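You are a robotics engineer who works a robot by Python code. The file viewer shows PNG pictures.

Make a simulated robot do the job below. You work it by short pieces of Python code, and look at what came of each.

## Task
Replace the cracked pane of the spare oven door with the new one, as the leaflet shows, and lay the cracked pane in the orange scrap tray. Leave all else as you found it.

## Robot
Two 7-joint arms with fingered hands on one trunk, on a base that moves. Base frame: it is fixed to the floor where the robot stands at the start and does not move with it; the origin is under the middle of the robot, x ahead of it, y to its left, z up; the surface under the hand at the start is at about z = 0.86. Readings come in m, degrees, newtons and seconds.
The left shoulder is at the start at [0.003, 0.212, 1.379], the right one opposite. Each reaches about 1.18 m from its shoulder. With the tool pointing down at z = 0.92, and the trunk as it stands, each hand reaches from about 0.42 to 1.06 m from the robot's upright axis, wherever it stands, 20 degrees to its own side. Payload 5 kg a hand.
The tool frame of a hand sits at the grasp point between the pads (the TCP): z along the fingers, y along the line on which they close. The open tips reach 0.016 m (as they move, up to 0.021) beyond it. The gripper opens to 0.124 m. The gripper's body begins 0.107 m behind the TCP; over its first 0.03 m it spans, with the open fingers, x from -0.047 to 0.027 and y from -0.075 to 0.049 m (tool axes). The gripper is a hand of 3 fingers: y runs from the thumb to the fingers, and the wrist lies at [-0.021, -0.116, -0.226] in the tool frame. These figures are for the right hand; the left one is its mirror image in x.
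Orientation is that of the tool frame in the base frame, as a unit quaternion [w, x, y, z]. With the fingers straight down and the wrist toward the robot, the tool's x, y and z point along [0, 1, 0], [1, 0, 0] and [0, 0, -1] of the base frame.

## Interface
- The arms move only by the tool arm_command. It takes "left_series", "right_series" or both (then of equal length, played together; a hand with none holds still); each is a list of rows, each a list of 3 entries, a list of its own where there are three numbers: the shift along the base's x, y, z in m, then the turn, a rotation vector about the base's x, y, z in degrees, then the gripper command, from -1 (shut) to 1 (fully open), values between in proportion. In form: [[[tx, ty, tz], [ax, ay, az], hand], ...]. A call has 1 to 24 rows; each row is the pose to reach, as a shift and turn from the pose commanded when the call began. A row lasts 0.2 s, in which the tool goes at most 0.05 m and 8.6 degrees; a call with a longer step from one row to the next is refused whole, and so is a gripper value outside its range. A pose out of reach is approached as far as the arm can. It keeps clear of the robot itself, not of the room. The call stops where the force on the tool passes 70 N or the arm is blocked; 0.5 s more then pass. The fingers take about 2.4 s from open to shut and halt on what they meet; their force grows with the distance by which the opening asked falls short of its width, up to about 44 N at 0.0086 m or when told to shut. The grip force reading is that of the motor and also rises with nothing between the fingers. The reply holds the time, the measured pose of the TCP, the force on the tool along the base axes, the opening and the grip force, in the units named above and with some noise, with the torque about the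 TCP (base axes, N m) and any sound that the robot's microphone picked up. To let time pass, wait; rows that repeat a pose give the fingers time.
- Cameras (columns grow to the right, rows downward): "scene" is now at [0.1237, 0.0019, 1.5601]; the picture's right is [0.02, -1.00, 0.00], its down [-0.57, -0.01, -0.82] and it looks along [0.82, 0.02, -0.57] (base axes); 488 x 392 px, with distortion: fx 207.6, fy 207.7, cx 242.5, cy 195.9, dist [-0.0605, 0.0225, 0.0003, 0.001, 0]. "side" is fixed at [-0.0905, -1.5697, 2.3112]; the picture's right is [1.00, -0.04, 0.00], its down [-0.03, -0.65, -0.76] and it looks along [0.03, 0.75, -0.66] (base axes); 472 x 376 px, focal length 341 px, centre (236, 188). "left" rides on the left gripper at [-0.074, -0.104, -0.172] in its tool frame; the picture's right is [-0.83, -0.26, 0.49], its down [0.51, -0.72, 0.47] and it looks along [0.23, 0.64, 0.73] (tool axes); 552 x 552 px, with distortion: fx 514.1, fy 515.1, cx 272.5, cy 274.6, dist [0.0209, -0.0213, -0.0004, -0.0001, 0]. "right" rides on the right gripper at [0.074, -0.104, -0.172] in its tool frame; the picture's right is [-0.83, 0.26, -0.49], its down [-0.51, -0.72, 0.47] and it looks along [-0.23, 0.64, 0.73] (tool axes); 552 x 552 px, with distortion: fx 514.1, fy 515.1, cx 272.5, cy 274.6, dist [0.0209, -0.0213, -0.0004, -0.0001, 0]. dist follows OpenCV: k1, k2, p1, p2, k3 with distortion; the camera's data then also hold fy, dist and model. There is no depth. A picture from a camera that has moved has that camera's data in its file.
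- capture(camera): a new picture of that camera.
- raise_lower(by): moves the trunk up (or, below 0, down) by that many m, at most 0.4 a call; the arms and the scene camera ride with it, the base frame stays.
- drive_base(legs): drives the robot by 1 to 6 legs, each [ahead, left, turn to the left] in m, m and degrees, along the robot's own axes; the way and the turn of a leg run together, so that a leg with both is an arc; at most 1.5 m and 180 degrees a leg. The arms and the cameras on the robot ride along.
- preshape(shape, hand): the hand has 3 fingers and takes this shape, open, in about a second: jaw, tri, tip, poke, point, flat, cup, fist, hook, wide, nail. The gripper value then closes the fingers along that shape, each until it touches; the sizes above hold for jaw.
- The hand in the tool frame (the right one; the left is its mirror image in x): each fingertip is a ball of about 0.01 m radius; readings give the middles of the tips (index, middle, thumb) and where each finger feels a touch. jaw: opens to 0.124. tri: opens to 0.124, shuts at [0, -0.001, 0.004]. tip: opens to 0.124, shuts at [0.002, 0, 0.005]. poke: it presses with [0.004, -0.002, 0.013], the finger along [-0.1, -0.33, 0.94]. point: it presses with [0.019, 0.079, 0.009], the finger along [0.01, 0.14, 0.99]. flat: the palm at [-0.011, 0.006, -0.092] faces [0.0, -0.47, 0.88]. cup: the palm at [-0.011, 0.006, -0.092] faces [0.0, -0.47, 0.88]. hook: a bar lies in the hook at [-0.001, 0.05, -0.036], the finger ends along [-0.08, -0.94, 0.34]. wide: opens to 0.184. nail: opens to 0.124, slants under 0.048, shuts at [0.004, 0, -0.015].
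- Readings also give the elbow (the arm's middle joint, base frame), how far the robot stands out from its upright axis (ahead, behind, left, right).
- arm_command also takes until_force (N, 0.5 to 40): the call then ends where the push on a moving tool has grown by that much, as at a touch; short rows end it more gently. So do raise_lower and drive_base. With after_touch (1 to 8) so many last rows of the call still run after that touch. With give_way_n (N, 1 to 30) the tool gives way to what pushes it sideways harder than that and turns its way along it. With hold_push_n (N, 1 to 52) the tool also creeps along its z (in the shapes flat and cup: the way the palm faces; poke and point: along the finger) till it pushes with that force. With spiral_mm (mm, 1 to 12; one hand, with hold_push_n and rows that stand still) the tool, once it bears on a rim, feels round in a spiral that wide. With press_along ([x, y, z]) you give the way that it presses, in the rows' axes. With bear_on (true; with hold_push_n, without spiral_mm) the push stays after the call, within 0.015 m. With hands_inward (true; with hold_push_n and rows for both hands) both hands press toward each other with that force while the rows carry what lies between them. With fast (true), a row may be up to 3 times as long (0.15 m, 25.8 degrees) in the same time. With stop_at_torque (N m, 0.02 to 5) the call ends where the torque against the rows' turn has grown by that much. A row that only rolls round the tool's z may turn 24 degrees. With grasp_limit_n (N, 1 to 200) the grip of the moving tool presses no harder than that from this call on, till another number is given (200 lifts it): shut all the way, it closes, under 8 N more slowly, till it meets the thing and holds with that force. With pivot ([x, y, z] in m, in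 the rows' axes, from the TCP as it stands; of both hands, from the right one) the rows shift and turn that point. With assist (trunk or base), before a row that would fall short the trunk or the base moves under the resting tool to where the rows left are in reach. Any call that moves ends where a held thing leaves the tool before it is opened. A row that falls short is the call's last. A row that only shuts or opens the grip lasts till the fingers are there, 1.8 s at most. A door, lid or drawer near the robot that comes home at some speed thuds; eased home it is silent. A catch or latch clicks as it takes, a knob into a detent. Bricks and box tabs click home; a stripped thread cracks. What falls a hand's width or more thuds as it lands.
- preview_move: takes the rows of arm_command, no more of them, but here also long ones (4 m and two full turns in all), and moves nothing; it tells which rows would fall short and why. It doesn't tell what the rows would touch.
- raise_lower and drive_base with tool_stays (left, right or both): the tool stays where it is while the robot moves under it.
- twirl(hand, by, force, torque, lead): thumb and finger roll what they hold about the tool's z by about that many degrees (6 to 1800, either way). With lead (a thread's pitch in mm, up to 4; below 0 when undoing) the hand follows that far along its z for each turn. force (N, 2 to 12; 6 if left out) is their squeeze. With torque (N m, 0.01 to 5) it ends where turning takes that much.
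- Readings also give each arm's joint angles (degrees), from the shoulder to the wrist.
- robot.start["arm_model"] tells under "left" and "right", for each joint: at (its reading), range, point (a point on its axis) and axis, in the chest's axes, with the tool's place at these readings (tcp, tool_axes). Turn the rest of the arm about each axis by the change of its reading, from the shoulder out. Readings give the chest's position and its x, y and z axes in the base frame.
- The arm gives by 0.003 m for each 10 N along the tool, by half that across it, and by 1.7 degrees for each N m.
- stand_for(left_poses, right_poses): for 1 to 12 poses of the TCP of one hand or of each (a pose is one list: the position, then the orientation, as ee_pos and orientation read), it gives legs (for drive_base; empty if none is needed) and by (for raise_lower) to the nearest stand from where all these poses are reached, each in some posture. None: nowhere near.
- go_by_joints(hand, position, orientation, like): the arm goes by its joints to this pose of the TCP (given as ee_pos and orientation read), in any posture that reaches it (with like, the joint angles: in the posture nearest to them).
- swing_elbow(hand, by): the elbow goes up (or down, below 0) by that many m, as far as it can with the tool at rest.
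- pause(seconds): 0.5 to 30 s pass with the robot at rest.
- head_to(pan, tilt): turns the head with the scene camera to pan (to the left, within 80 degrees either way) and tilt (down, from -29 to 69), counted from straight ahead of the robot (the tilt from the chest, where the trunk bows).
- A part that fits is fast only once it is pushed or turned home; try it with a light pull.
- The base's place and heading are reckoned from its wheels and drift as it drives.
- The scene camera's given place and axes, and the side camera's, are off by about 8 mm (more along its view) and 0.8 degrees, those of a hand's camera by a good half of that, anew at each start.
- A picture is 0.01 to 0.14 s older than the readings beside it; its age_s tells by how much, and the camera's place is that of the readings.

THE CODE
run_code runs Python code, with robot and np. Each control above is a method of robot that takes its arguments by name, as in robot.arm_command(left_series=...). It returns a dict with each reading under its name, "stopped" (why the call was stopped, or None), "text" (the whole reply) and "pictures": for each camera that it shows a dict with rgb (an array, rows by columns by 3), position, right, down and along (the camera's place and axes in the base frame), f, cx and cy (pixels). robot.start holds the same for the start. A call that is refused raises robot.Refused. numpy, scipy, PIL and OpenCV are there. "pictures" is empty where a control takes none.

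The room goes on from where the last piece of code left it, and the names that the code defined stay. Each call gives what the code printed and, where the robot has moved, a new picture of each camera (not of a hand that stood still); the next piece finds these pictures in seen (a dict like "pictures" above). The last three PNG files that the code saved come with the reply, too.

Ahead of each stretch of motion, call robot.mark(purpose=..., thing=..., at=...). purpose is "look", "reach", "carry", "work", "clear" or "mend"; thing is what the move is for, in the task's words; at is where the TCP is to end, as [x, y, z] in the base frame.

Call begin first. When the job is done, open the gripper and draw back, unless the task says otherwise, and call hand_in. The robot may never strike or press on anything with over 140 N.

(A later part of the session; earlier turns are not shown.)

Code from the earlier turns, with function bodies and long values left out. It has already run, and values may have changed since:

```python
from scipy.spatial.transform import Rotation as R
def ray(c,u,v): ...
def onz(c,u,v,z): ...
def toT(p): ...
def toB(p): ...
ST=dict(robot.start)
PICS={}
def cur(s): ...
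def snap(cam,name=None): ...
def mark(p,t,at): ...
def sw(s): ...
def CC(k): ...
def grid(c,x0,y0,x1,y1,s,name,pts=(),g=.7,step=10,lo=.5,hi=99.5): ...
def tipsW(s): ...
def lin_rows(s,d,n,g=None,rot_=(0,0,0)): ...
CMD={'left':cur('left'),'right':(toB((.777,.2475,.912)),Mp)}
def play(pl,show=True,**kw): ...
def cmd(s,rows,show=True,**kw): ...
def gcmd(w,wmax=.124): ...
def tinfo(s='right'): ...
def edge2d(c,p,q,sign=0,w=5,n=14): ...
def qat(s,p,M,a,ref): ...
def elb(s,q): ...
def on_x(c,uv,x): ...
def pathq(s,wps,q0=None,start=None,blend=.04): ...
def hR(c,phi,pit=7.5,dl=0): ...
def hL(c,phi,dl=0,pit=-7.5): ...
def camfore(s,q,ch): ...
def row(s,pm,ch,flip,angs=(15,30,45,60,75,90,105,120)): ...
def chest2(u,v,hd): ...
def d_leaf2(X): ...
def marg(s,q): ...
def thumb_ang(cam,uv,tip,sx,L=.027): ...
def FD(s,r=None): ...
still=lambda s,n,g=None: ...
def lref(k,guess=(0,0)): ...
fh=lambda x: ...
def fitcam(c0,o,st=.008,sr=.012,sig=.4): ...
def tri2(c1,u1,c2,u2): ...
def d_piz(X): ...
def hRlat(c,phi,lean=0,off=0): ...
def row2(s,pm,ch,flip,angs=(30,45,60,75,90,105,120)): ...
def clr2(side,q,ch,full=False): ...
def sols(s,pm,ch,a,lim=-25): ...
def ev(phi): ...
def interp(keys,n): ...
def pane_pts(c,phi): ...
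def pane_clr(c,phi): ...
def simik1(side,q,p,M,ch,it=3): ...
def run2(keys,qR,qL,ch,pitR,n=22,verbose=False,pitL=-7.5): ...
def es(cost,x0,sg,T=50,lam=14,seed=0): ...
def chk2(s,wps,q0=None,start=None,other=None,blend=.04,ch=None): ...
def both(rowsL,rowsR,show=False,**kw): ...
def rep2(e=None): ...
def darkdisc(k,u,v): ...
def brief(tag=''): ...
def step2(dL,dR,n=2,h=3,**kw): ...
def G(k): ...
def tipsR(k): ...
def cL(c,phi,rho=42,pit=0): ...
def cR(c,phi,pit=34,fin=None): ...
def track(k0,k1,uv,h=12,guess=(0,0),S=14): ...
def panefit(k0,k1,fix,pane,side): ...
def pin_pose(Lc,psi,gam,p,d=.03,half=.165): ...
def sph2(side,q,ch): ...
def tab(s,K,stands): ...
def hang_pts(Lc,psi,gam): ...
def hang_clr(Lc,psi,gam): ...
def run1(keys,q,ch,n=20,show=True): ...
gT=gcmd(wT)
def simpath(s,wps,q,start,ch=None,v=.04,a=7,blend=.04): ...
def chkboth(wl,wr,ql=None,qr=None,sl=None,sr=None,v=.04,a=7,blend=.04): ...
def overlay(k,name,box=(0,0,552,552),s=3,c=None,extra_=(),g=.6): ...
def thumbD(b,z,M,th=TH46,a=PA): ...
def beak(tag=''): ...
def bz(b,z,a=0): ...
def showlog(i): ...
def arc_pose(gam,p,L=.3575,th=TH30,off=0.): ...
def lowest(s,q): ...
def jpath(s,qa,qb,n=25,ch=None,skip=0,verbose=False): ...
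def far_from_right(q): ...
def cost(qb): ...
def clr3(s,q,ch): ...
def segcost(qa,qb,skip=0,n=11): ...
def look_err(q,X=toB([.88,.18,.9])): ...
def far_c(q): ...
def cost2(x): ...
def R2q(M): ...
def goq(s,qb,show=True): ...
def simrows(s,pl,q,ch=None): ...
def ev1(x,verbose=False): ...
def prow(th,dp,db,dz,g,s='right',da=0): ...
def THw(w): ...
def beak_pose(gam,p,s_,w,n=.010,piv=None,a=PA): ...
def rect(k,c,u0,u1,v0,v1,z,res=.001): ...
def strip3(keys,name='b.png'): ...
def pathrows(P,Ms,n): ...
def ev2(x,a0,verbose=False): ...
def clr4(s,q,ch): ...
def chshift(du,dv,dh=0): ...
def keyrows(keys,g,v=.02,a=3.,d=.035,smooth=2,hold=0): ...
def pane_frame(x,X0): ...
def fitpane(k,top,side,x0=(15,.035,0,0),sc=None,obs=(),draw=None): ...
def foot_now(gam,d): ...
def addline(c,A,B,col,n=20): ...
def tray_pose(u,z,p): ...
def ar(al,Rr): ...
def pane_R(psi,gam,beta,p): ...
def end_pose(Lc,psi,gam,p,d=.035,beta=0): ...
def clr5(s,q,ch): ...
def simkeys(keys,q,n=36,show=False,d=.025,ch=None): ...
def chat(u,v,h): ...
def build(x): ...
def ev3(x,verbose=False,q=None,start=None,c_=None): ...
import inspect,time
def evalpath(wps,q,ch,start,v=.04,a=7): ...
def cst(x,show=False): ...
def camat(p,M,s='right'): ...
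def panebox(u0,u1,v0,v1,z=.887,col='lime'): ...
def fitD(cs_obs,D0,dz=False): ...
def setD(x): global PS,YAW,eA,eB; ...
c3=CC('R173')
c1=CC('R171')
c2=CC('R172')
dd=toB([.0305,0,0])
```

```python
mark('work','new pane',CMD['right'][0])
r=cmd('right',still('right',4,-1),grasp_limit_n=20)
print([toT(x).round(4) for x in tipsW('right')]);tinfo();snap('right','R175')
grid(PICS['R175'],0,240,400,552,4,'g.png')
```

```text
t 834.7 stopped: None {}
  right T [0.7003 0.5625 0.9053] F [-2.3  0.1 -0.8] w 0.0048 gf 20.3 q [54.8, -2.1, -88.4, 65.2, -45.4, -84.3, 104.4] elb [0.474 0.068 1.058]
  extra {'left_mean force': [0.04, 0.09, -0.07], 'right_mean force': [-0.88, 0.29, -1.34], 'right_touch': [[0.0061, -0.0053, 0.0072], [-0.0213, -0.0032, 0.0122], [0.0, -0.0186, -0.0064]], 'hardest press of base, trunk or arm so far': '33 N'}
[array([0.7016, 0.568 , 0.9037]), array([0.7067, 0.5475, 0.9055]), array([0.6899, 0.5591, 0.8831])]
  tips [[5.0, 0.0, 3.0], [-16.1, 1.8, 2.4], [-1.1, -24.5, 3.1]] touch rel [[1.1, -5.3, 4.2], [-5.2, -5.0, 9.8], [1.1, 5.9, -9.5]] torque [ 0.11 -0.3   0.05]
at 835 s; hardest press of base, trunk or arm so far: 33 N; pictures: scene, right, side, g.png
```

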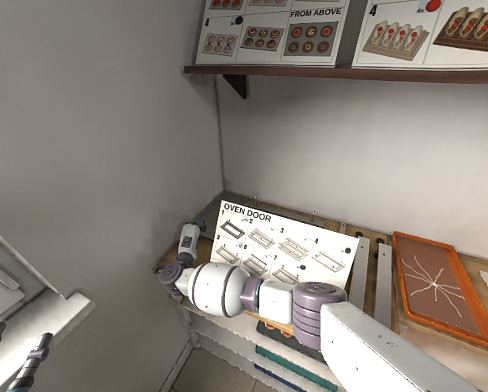

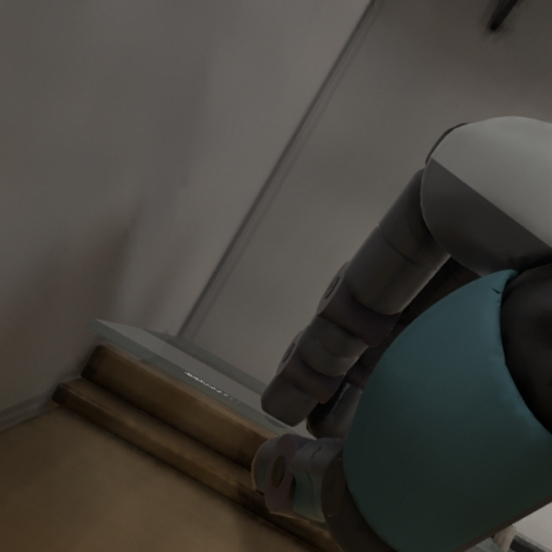

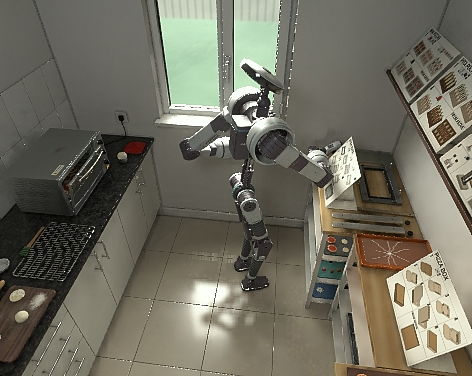

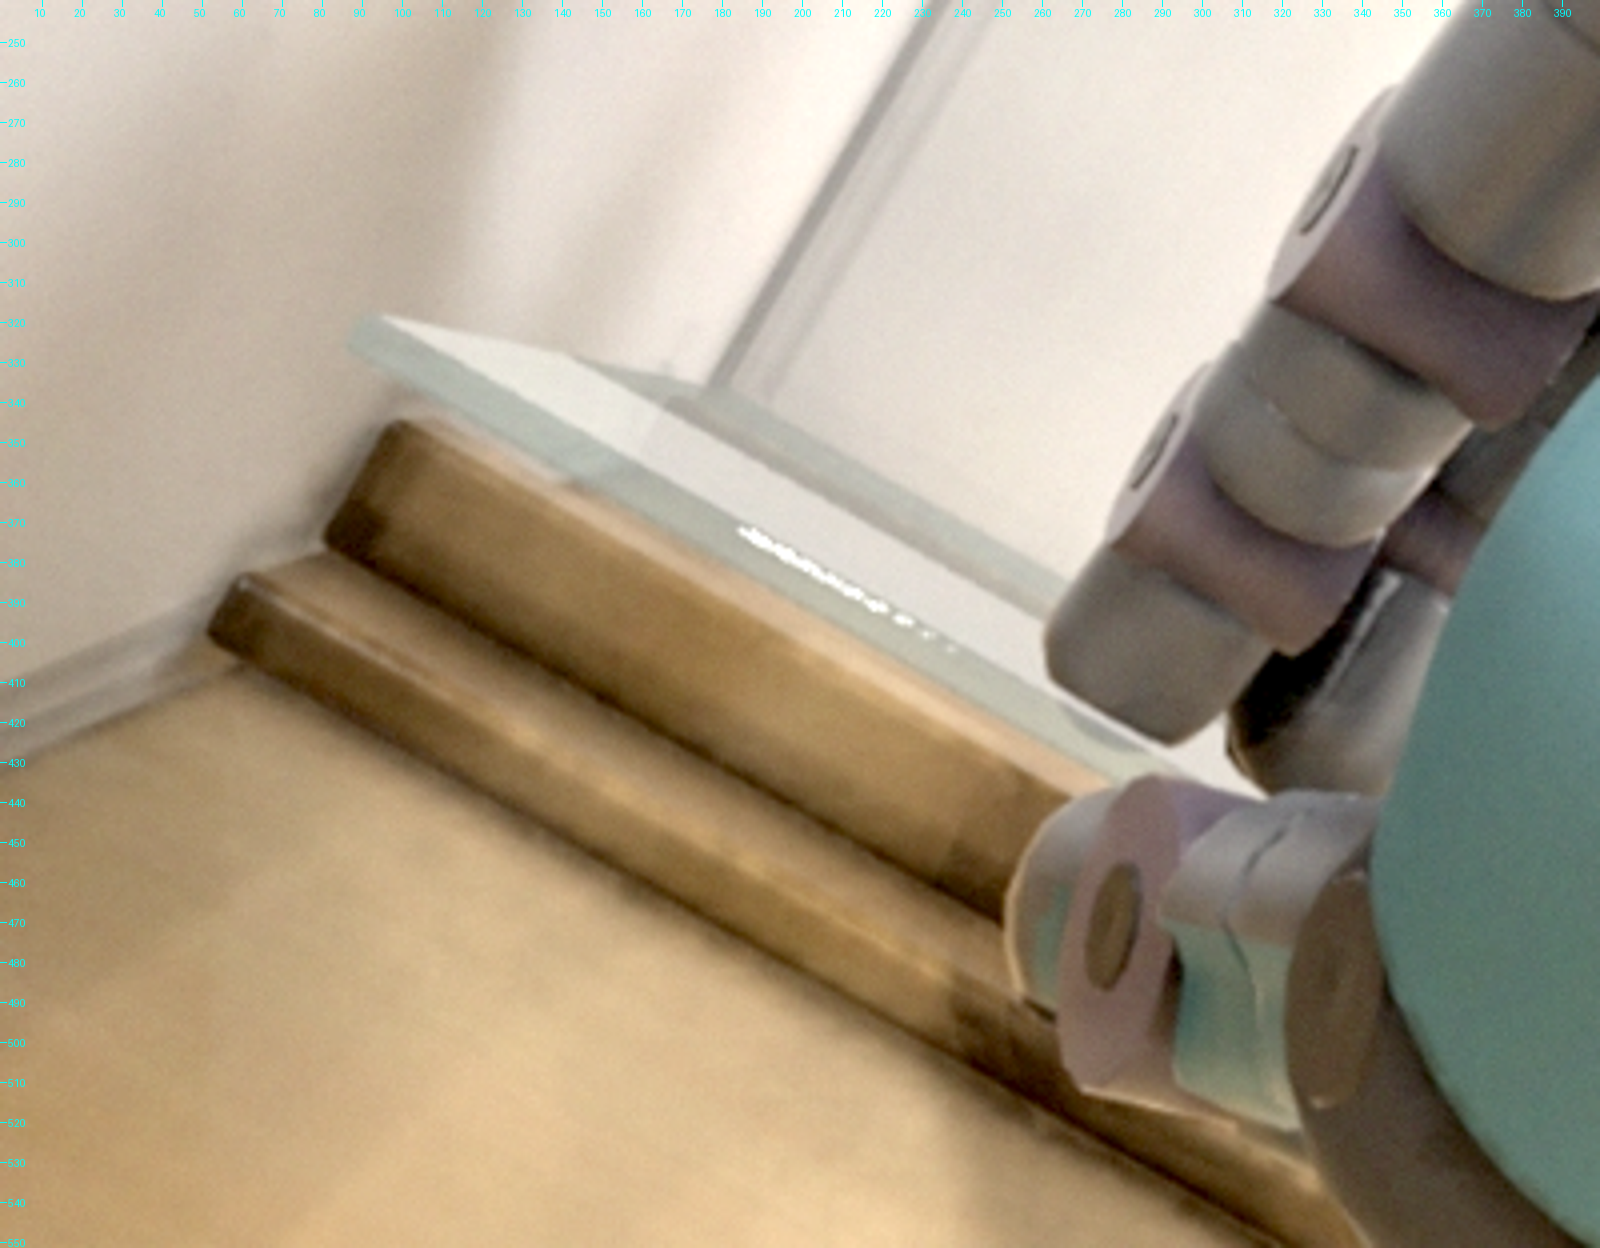

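```python
dd=toB([-.026,0,-.004]);mark('work','new pane',CMD['right'][0]+dd)
r=cmd('right',lin_rows('right',dd,6)+[[dd,[0,0,0],-1]],show=True)
print([toT(x).round(4) for x in tipsW('right')]);tinfo();snap('right','R176')
g16=gcmd(.016)
if not r['stopped']:
    r=cmd('right',still('right',2,g16))
    print([toT(x).round(4) for x in tipsW('right')]);tinfo();snap('right','R177')
grid(PICS['R177'],0,240,400,552,4,'g.png')
```

```text
t 836.2 stopped: None {}
  right T [0.6745 0.5617 0.9011] F [1.7 1.3 0.4] w 0.0051 gf 20.5 q [53.3, -2.5, -88.7, 66.6, -46.6, -86.4, 103.5] elb [0.464 0.065 1.053]
  extra {'right_touch': [[0.005, -0.0055, 0.0067], [-0.0207, -0.0022, 0.0128], [-0.0009, -0.0188, -0.0065]], 'hardest press of base, trunk or arm so far': '33 N'}
[array([0.6759, 0.5671, 0.8995]), array([0.6809, 0.5466, 0.9013]), array([0.6642, 0.5583, 0.8789])]
  tips [[5.0, 0.0, 3.0], [-16.1, 1.8, 2.4], [-1.1, -24.5, 3.1]] touch rel [[0.0, -5.5, 3.7], [-4.6, -4.0, 10.4], [0.2, 5.7, -9.6]] torque [ 0.05 -0.36  0.06]
t 837.9 stopped: None {}
  right T [0.6741 0.5617 0.9012] F [-0.4  0.3 -0.9] w 0.0166 gf 0.2 q [53.3, -2.5, -88.4, 67.0, -46.1, -86.3, 103.1] elb [0.464 0.065 1.053]
  extra {'left_mean force': [0.16, -0.07, 0.08], 'right_mean force': [0.51, -0.1, -1.87], 'right_touch': [None, None, [-0.0013, -0.0226, -0.0029]], 'hardest press of base, trunk or arm so far': '33 N'}
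[array([0.6797, 0.5669, 0.9028]), array([0.6841, 0.5474, 0.9054]), array([0.6601, 0.5571, 0.8753])]
  tips [[3.9, 5.0, 4.6], [-16.1, 7.2, 3.2], [-1.4, -29.7, 2.3]] touch rel [None, None, [0.1, 7.1, -5.2]] torque [ 0.02  0.01 -0.02]
at 838 s; hardest press of base, trunk or arm so far: 33 N; pictures: scene, right, side, g.png
```

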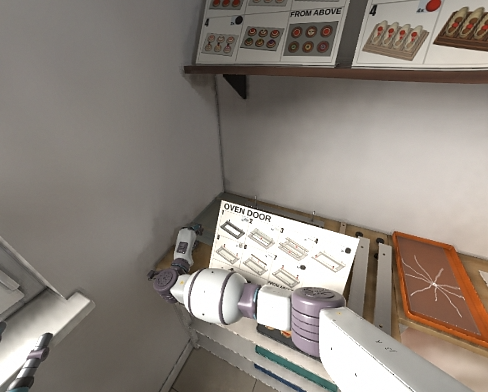

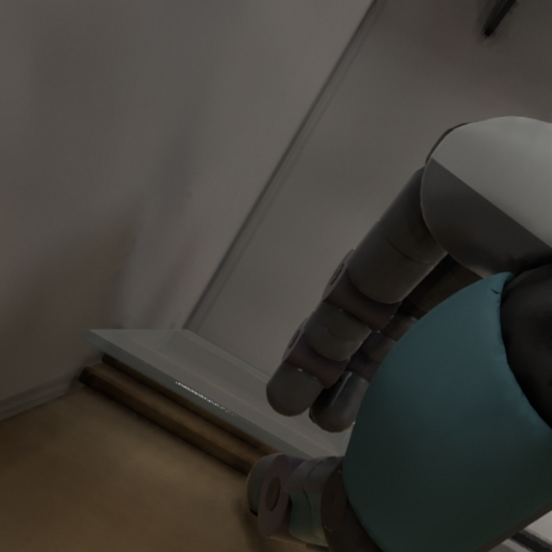

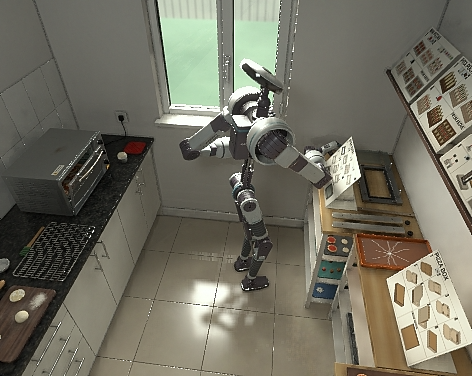

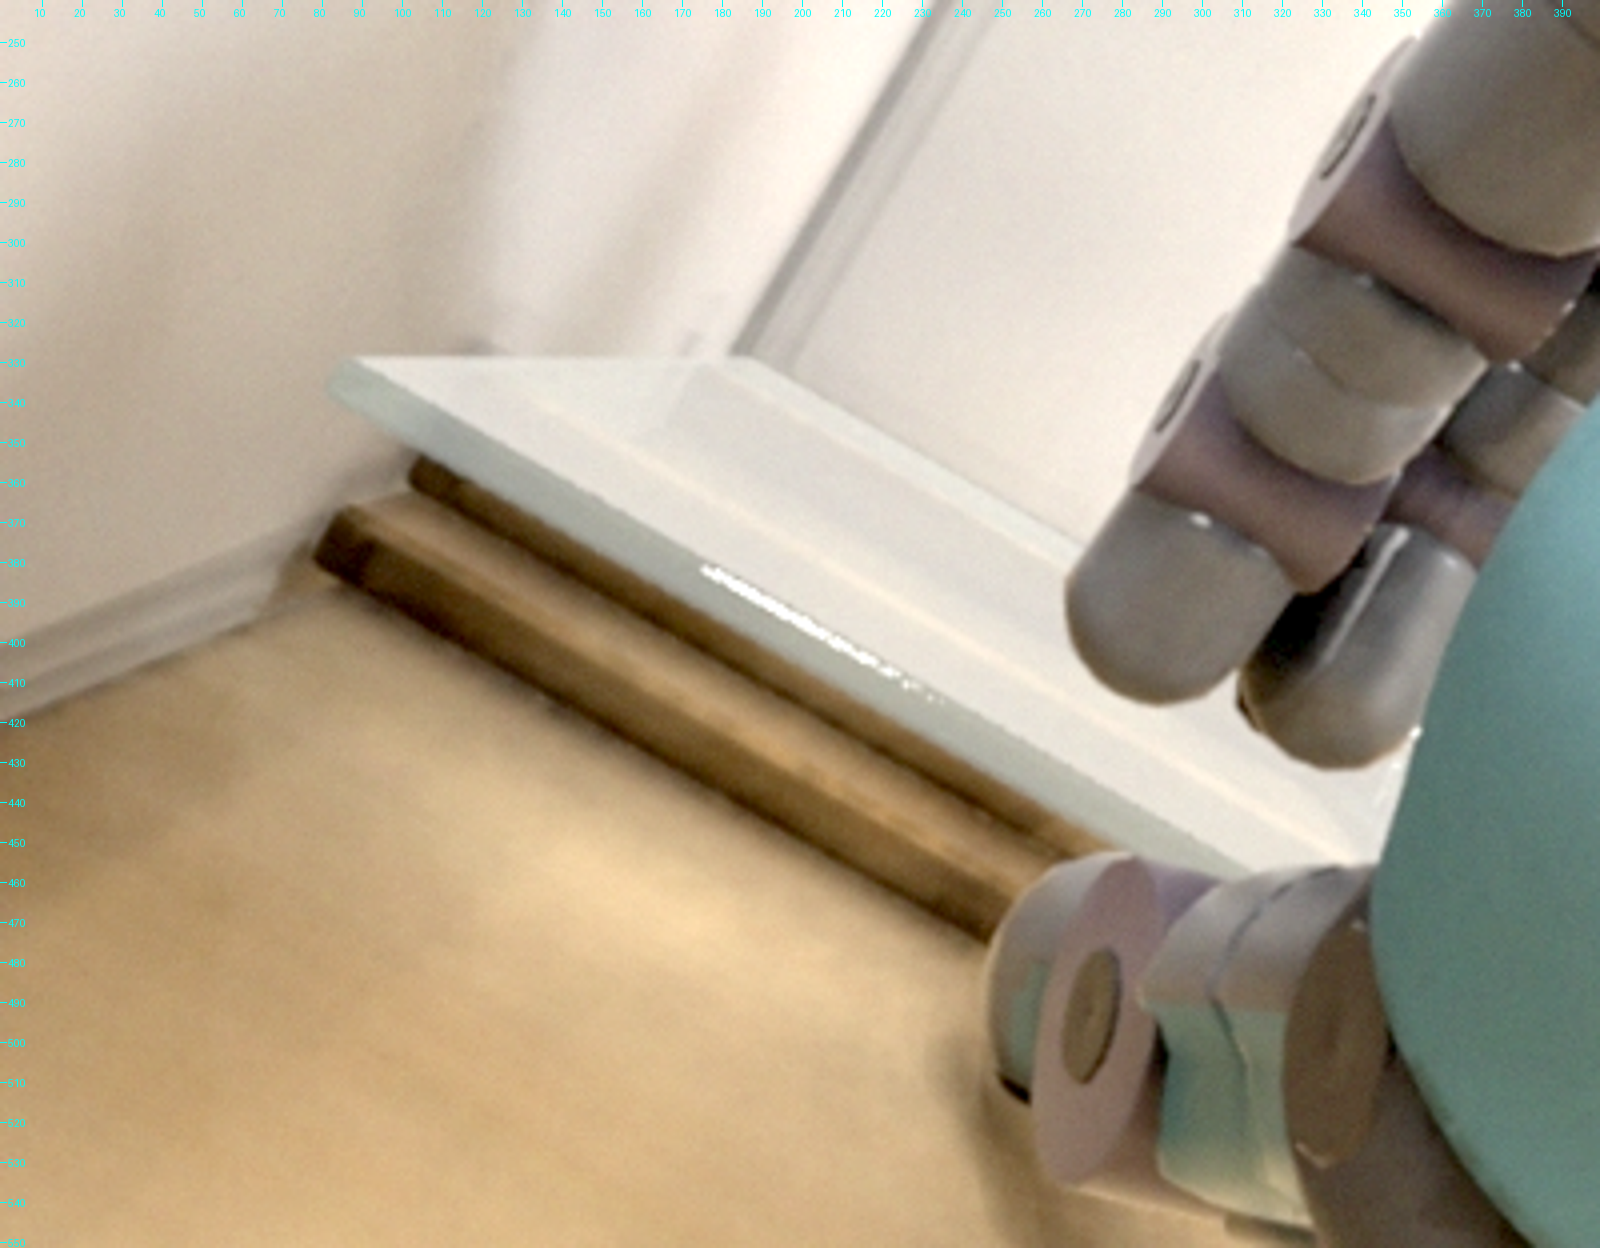

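```python
rows=[[toB(x),[0,0,0],g16] for x in([0,0,-.003],[.001,0,-.006],[.004,.0005,-.007],[.008,.001,-.007],[.012,.0012,-.007],[.016,.0015,-.007],[.019,.0015,-.007],[.019,.0015,-.007],[.019,.0015,-.007])]
mark('reach','new pane',CMD['right'][0]+rows[-1][0])
r=cmd('right',rows,until_force=6)
print([toT(x).round(4) for x in tipsW('right')]);tinfo();snap('right','R178')
grid(PICS['R178'],0,240,400,552,4,'g.png')
```

```text
t 839.9 stopped: None {}
  right T [0.6927 0.5631 0.8945] F [-2.9  0.6  2.1] w 0.0187 gf 0.1 q [54.1, -2.8, -88.7, 64.2, -45.3, -84.6, 104.9] elb [0.469 0.069 1.057]
  extra {'left_mean force': [-0.09, -0.16, 0.13], 'right_mean force': [-2.92, 0.18, 1.89], 'right_touch': [None, None, [0.0028, -0.0332, 0.0016]], 'hardest press of base, trunk or arm so far': '33 N'}
[array([0.701 , 0.5707, 0.9017]), array([0.7066, 0.5498, 0.9039]), array([0.6818, 0.56  , 0.8714])]
  tips [[5.6, 11.4, 4.0], [-16.0, 13.8, 3.6], [-0.7, -25.5, 3.5]] touch rel [None, None, [3.5, -7.7, -1.9]] torque [ 0.02  0.06 -0.02]
at 840 s; hardest press of base, trunk or arm so far: 33 N; pictures: scene, right, side, g.png
```

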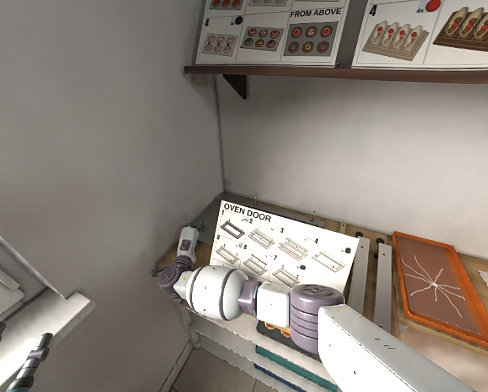

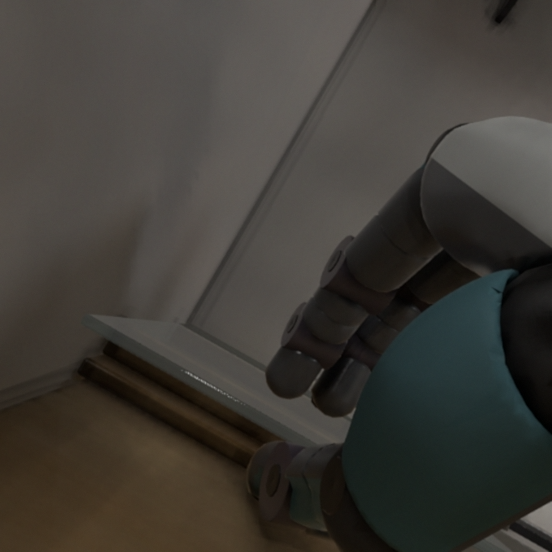

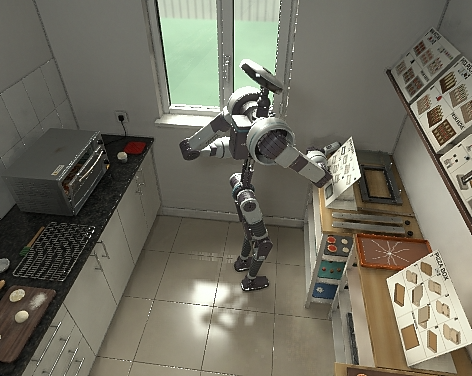

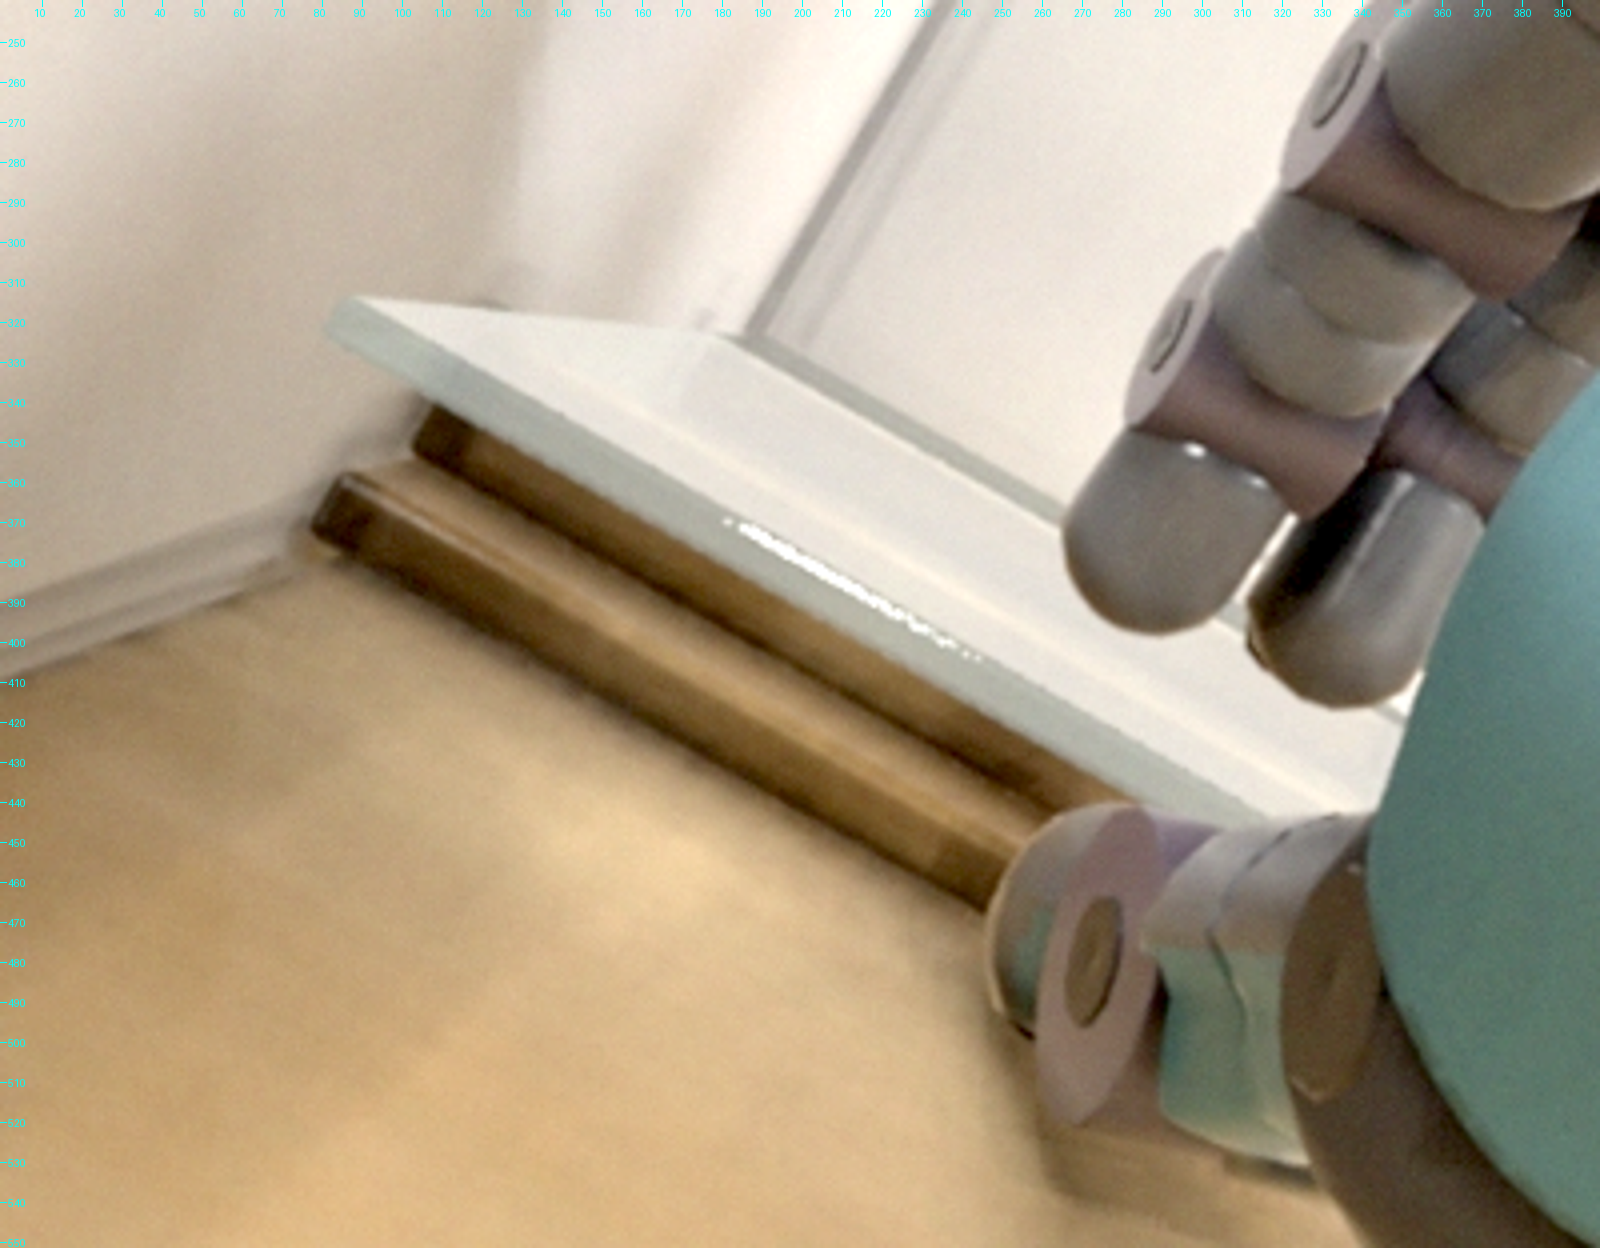

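```python
def onv(c,uv,v):
    o,d_=ray(c,*uv);o=toT(o);d_=toT(d_);return (o+d_*(v-o[1])/d_[1]).round(4)
for k,top,bot,rs in(('R173',(91.7,336),(86,343.5),(75.3,385.5)),('R174',(74.7,337),(68,346),(50.8,395)),('R175',(93,318),(86,326),(50.8,396.5)),('R177',(87,328),(80.5,337),(77.5,378.5)),('R178',(86.5,313),(80,322),(77,370.5))):
    c=CC(k);print(k,'pane',onv(c,top,.644),onv(c,bot,.644),toT(onz(c,*top,.8885)).round(4),'rest',onv(c,rs,.6466),toT(onz(c,*rs,.8625)).round(4))
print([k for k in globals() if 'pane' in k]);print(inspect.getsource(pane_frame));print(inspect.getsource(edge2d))
```

```text
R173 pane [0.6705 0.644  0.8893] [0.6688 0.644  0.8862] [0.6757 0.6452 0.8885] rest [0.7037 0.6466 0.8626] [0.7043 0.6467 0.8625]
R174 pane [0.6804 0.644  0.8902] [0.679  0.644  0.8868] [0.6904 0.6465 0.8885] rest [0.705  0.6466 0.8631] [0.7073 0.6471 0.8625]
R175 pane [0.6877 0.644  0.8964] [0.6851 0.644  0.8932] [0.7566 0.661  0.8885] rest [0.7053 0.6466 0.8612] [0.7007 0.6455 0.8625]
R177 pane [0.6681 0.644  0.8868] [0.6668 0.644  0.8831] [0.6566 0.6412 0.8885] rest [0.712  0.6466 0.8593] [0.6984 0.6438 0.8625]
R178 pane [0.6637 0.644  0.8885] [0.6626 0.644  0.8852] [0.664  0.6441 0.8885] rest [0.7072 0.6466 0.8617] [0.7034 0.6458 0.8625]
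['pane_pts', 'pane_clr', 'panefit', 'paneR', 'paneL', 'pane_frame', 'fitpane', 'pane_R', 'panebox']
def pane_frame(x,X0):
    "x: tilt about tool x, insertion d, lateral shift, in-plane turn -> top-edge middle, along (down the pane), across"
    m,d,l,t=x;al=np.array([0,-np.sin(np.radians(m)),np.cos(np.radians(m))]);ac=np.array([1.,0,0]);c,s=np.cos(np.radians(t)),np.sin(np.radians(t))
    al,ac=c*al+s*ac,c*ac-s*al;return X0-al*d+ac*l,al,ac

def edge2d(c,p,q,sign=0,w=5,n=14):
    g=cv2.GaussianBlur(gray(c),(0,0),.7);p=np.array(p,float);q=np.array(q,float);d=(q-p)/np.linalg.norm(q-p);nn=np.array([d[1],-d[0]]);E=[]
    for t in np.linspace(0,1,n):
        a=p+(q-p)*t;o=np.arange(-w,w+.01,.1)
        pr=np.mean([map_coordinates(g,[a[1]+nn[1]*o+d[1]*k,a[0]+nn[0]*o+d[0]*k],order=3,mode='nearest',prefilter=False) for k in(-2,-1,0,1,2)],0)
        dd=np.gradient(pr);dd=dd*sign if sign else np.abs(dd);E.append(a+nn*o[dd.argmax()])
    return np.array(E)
at 840 s; hardest press of base, trunk or arm so far: 33 N; pictures: none, as the robot has not moved
```

```python
mark('carry','new pane',CMD['right'][0])
r=cmd('right',[[toB([0,0,.002]),[0,0,0],g16]]+[[toB([0,0,.002]),[0,0,0],-1]]*4,grasp_limit_n=200)
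print([toT(x).round(4) for x in tipsW('right')]);tinfo();snap('right','R179')
grid(PICS['R179'],0,240,400,552,4,'g.png')
```

```text
t 841.8 stopped: None {}
  right T [0.6934 0.5639 0.8986] F [-2.  -0.2  3.9] w 0.0087 gf 44.1 q [54.3, -3.0, -89.8, 63.1, -47.6, -85.2, 106.1] elb [0.47  0.065 1.056]
  extra {'left_mean force': [0.24, -0.04, 0.14], 'right_mean force': [-2.31, 0.79, 2.72], 'right_touch': [[0.0078, 0.0, 0.0057], [-0.0228, 0.0032, 0.0134], [0.001, -0.0193, -0.0195]], 'hardest press of base, trunk or arm so far': '33 N'}
[array([0.6978, 0.5734, 0.9008]), array([0.7041, 0.5485, 0.9034]), array([0.6854, 0.5622, 0.8832])]
  tips [[8.3, 5.2, 4.3], [-17.4, 7.7, 3.6], [0.2, -17.4, 0.9]] touch rel [[-0.5, -5.2, 1.4], [-5.4, -4.5, 9.8], [0.8, -1.9, -20.4]] torque [ 0.19 -1.57  0.13]
at 842 s; hardest press of base, trunk or arm so far: 33 N; pictures: scene, right, side, g.png
```

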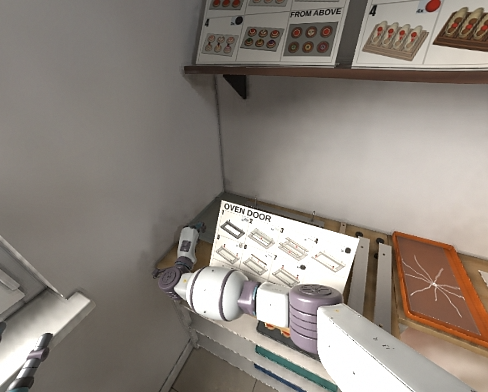

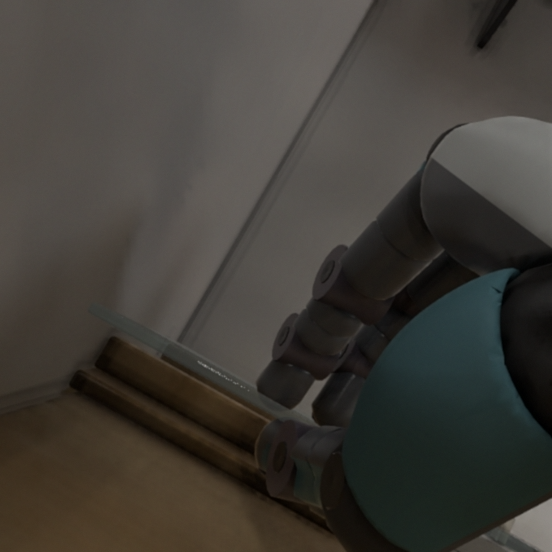

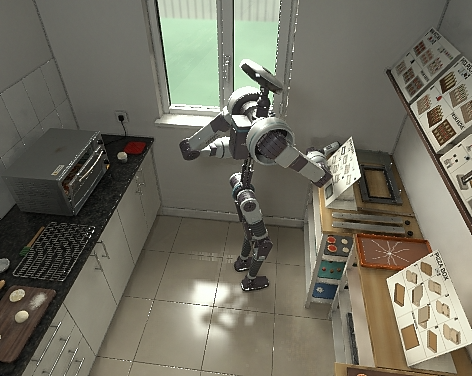

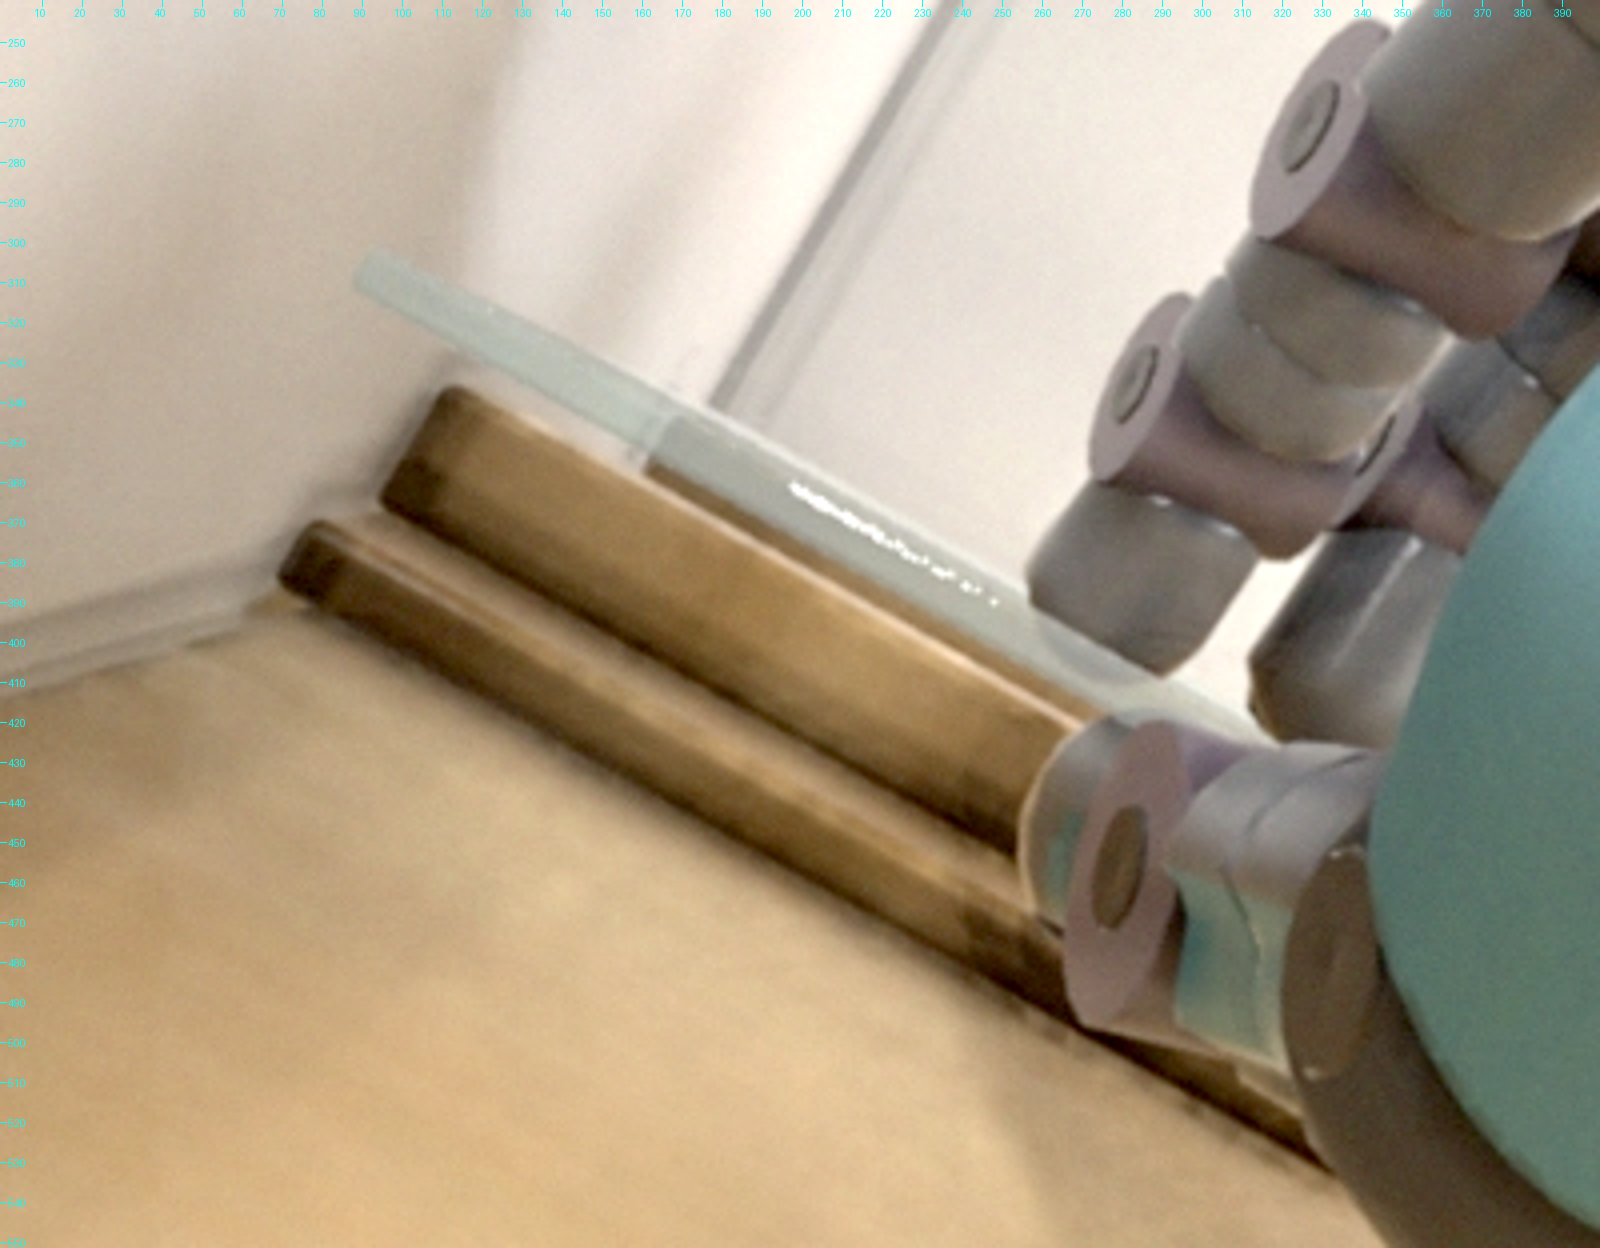

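```python
GOFF=np.array([-.002,-.0065,.0024]);dN=.026
p,M=CMD['right'];X=toT(p+M@GOFF);pm,Mm=cur('right');print(X,toT(pm+Mm@GOFF),np.degrees(R.from_matrix(Mm@M.T).as_rotvec()).round(1))
g0=2.;L0=X+(.35-dN)*np.array([np.cos(np.radians(g0)),-.0122,-np.sin(np.radians(g0))]);print(L0)
K1=[(*L0,-.7,g0,56-g0,13),(1.0157,L0[1],.8738,-.7,12,55,13),(1.013,L0[1],.8635,-.7,23,53,13),(1.012,L0[1],.863,-.7,36,48,13),(1.012,L0[1],.863,-.7,48,42,13),(1.012,L0[1],.8635,-.7,60,37,13),(1.012,L0[1],.864,-.7,73,33,13)]
e0=end_pose(toB(K1[0][:3]),*K1[0][3:6],dN,13);print(toT(e0[0]-p).round(4),np.degrees(R.from_matrix(e0[1]@M.T).as_rotvec()).round(2))
q0=np.array(ST['right_joint angles'],float)
print(simkeys(K1,q0,n=14,show=True,d=dN))
```

```text
[0.6931 0.563  0.8869] [0.6926 0.5616 0.8918] [-0.1 -3.1  0.3]
[1.0169 0.5591 0.8756]
[ 0.0003  0.     -0.    ] [ 0.37  1.97 -0.  ]
[1.02, 0.56, 0.88, -0.7, 2.0, 54.0, 13.0] tcp [0.69 0.57 0.89] {'leaf': (0.046, 'fore'), 'left': (0.018, 'cam'), 'table': (0.032, 'wrist')} [54, -3, -88, 65, -44, -84, 104] 61 ('p-left', -0.001)
[1.02, 0.56, 0.87, -0.7, 7.46, 54.55, 13.0] tcp [0.7  0.57 0.92] {'left': (0.018, 'cam')} [55, -2, -87, 68, -43, -85, 103] 61 ('p-left', -0.001)
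[1.02, 0.56, 0.87, -0.7, 12.92, 54.83, 13.0] tcp [0.7  0.56 0.95] {'left': (0.018, 'cam')} [56, -1, -86, 71, -43, -86, 101] 61 ('p-left', -0.001)
[1.01, 0.56, 0.87, -0.7, 18.38, 53.84, 13.0] tcp [0.71 0.56 0.98] {'left': (0.018, 'cam')} [58, 0, -84, 74, -41, -86, 100] 61 ('p-left', -0.001)
[1.01, 0.56, 0.86, -0.7, 23.85, 52.67, 13.0] tcp [0.72 0.56 1.  ] {'left': (0.017, 'cam')} [59, 1, -82, 76, -39, -86, 98] 60 ('p-left', -0.0)
[1.01, 0.56, 0.86, -0.7, 29.31, 50.57, 13.0] tcp [0.73 0.56 1.03] {'left': (0.016, 'cam')} [60, 1, -80, 77, -36, -86, 96] 60 ('p-left', -0.0)
[1.01, 0.56, 0.86, -0.7, 34.77, 48.47, 13.0] tcp [0.75 0.56 1.05] {'left': (0.016, 'cam')} [62, 2, -77, 78, -33, -85, 94] 59 ('p-left', -0.0)
[1.01, 0.56, 0.86, -0.7, 40.23, 45.88, 13.0] tcp [0.77 0.56 1.08] {'left': (0.015, 'cam')} [63, 2, -74, 79, -29, -85, 92] 58 ('p-left', 0.0)
[1.01, 0.56, 0.86, -0.7, 45.69, 43.15, 13.0] tcp [0.79 0.56 1.1 ] {'left': (0.014, 'cam')} [65, 2, -71, 78, -25, -84, 90] 57 ('p-left', 0.0)
[1.01, 0.56, 0.86, -0.7, 51.15, 40.69, 13.0] tcp [0.81 0.56 1.12] {'left': (0.014, 'cam')} [67, 2, -69, 76, -21, -82, 88] 57 ('p-left', 0.001)
[1.01, 0.56, 0.86, -0.7, 56.62, 38.41, 13.0] tcp [0.84 0.56 1.14] {'leaf': (0.046, 'fore'), 'left': (0.013, 'cam')} [69, 2, -66, 74, -18, -81, 87] 56 ('p-left', 0.001)
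[1.01, 0.56, 0.86, -0.7, 62.08, 36.36, 13.0] tcp [0.86 0.56 1.16] {'leaf': (0.046, 'fore'), 'left': (0.011, 'cam')} [71, 1, -64, 70, -15, -79, 85] 55 ('p-left', 0.001)
[1.01, 0.56, 0.86, -0.7, 67.54, 34.68, 13.0] tcp [0.89 0.56 1.17] {'left': (0.01, 'cam')} [73, 0, -62, 66, -12, -77, 84] 55 ('p-left', 0.002)
[1.01, 0.56, 0.86, -0.7, 73.0, 33.0, 13.0] tcp [0.92 0.56 1.18] {'left': (0.008, 'cam')} [75, -1, -60, 61, -10, -74, 83] 54 ('p-left', 0.002)
(array([ 75.0216,  -0.7128, -60.493 ,  60.6487,  -9.913 , -74.3056,  83.2859]), {'leaf': (0.046, 'fore'), 'left': (0.008, 'cam'), 'table': (0.032, 'wrist')}, 20, (-86, -74))
at 842 s; hardest press of base, trunk or arm so far: 33 N; pictures: none, as the robot has not moved
```

```python
K1[0]=(*L0,-.7,g0,56,13)
def info(tag=''):
    f=toT(ST['right_force']);print(tag,'F',f.round(1),'tq',toT(ST['right_wrist_torque']).round(2),'w',ST['right_grip_width'],'gf',ST['right_gripper_force']);tinfo()
pl=keyrows(K1[:3],-1,v=.012,a=2.5,d=dN,hold=1);print(len(pl))
mark('carry','new pane',pl[-1][0])
r=play({'right':pl});info();snap('right','R180');snap('scene','S180')
```

```text
12
t 844.3 stopped: None {}
  right T [0.7166 0.5624 0.9973] F [ 0.1 -0.2 -2.7] w 0.0041 gf 43.6 q [58.5, 1.0, -82.4, 76.0, -39.3, -86.3, 98.4] elb [0.506 0.049 1.083]
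  extra {'right_touch': [[0.0076, -0.0049, 0.0034], [-0.0131, -0.0037, 0.0039], [0.0003, -0.01, 0.0003]], 'hardest press of base, trunk or arm so far': '33 N'}
 F [ 0.1 -0.2 -2.7] tq [ 0.03 -0.13 -0.03] w 0.0041 gf 43.6
  tips [[8.2, 0.9, 2.8], [-13.2, 2.1, 0.3], [-0.1, -15.9, 1.1]] touch rel [[-0.6, -5.8, 0.6], [0.1, -5.8, 3.6], [0.4, 5.9, -0.8]] torque [ 0.03 -0.13 -0.03]
at 844 s; hardest press of base, trunk or arm so far: 33 N; pictures: scene, right, side
```

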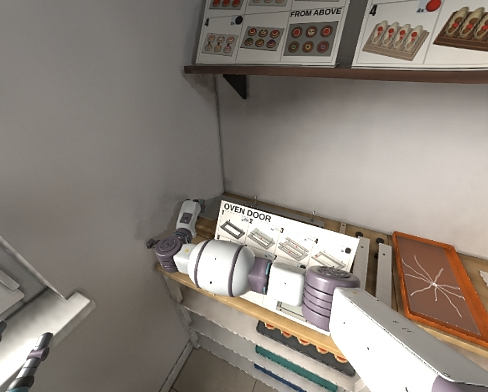

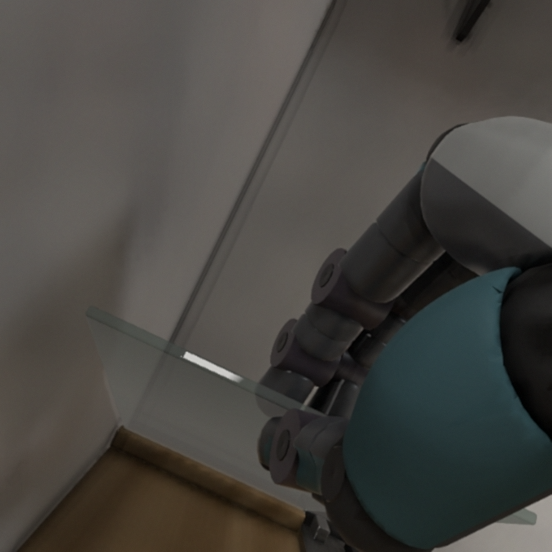

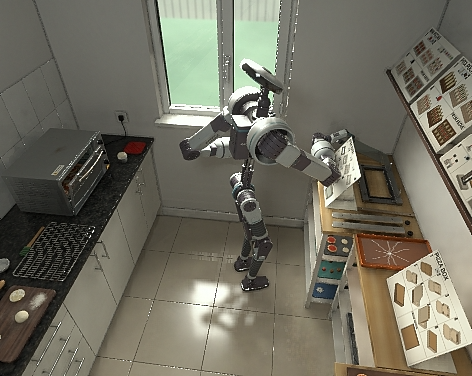

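```python
grid(PICS['R180'],60,290,200,460,8,'g.png');grid(PICS['R180'],460,470,552,552,10,'g2.png')
```

```text
at 844 s; hardest press of base, trunk or arm so far: 33 N; pictures: g.png, g2.png
```

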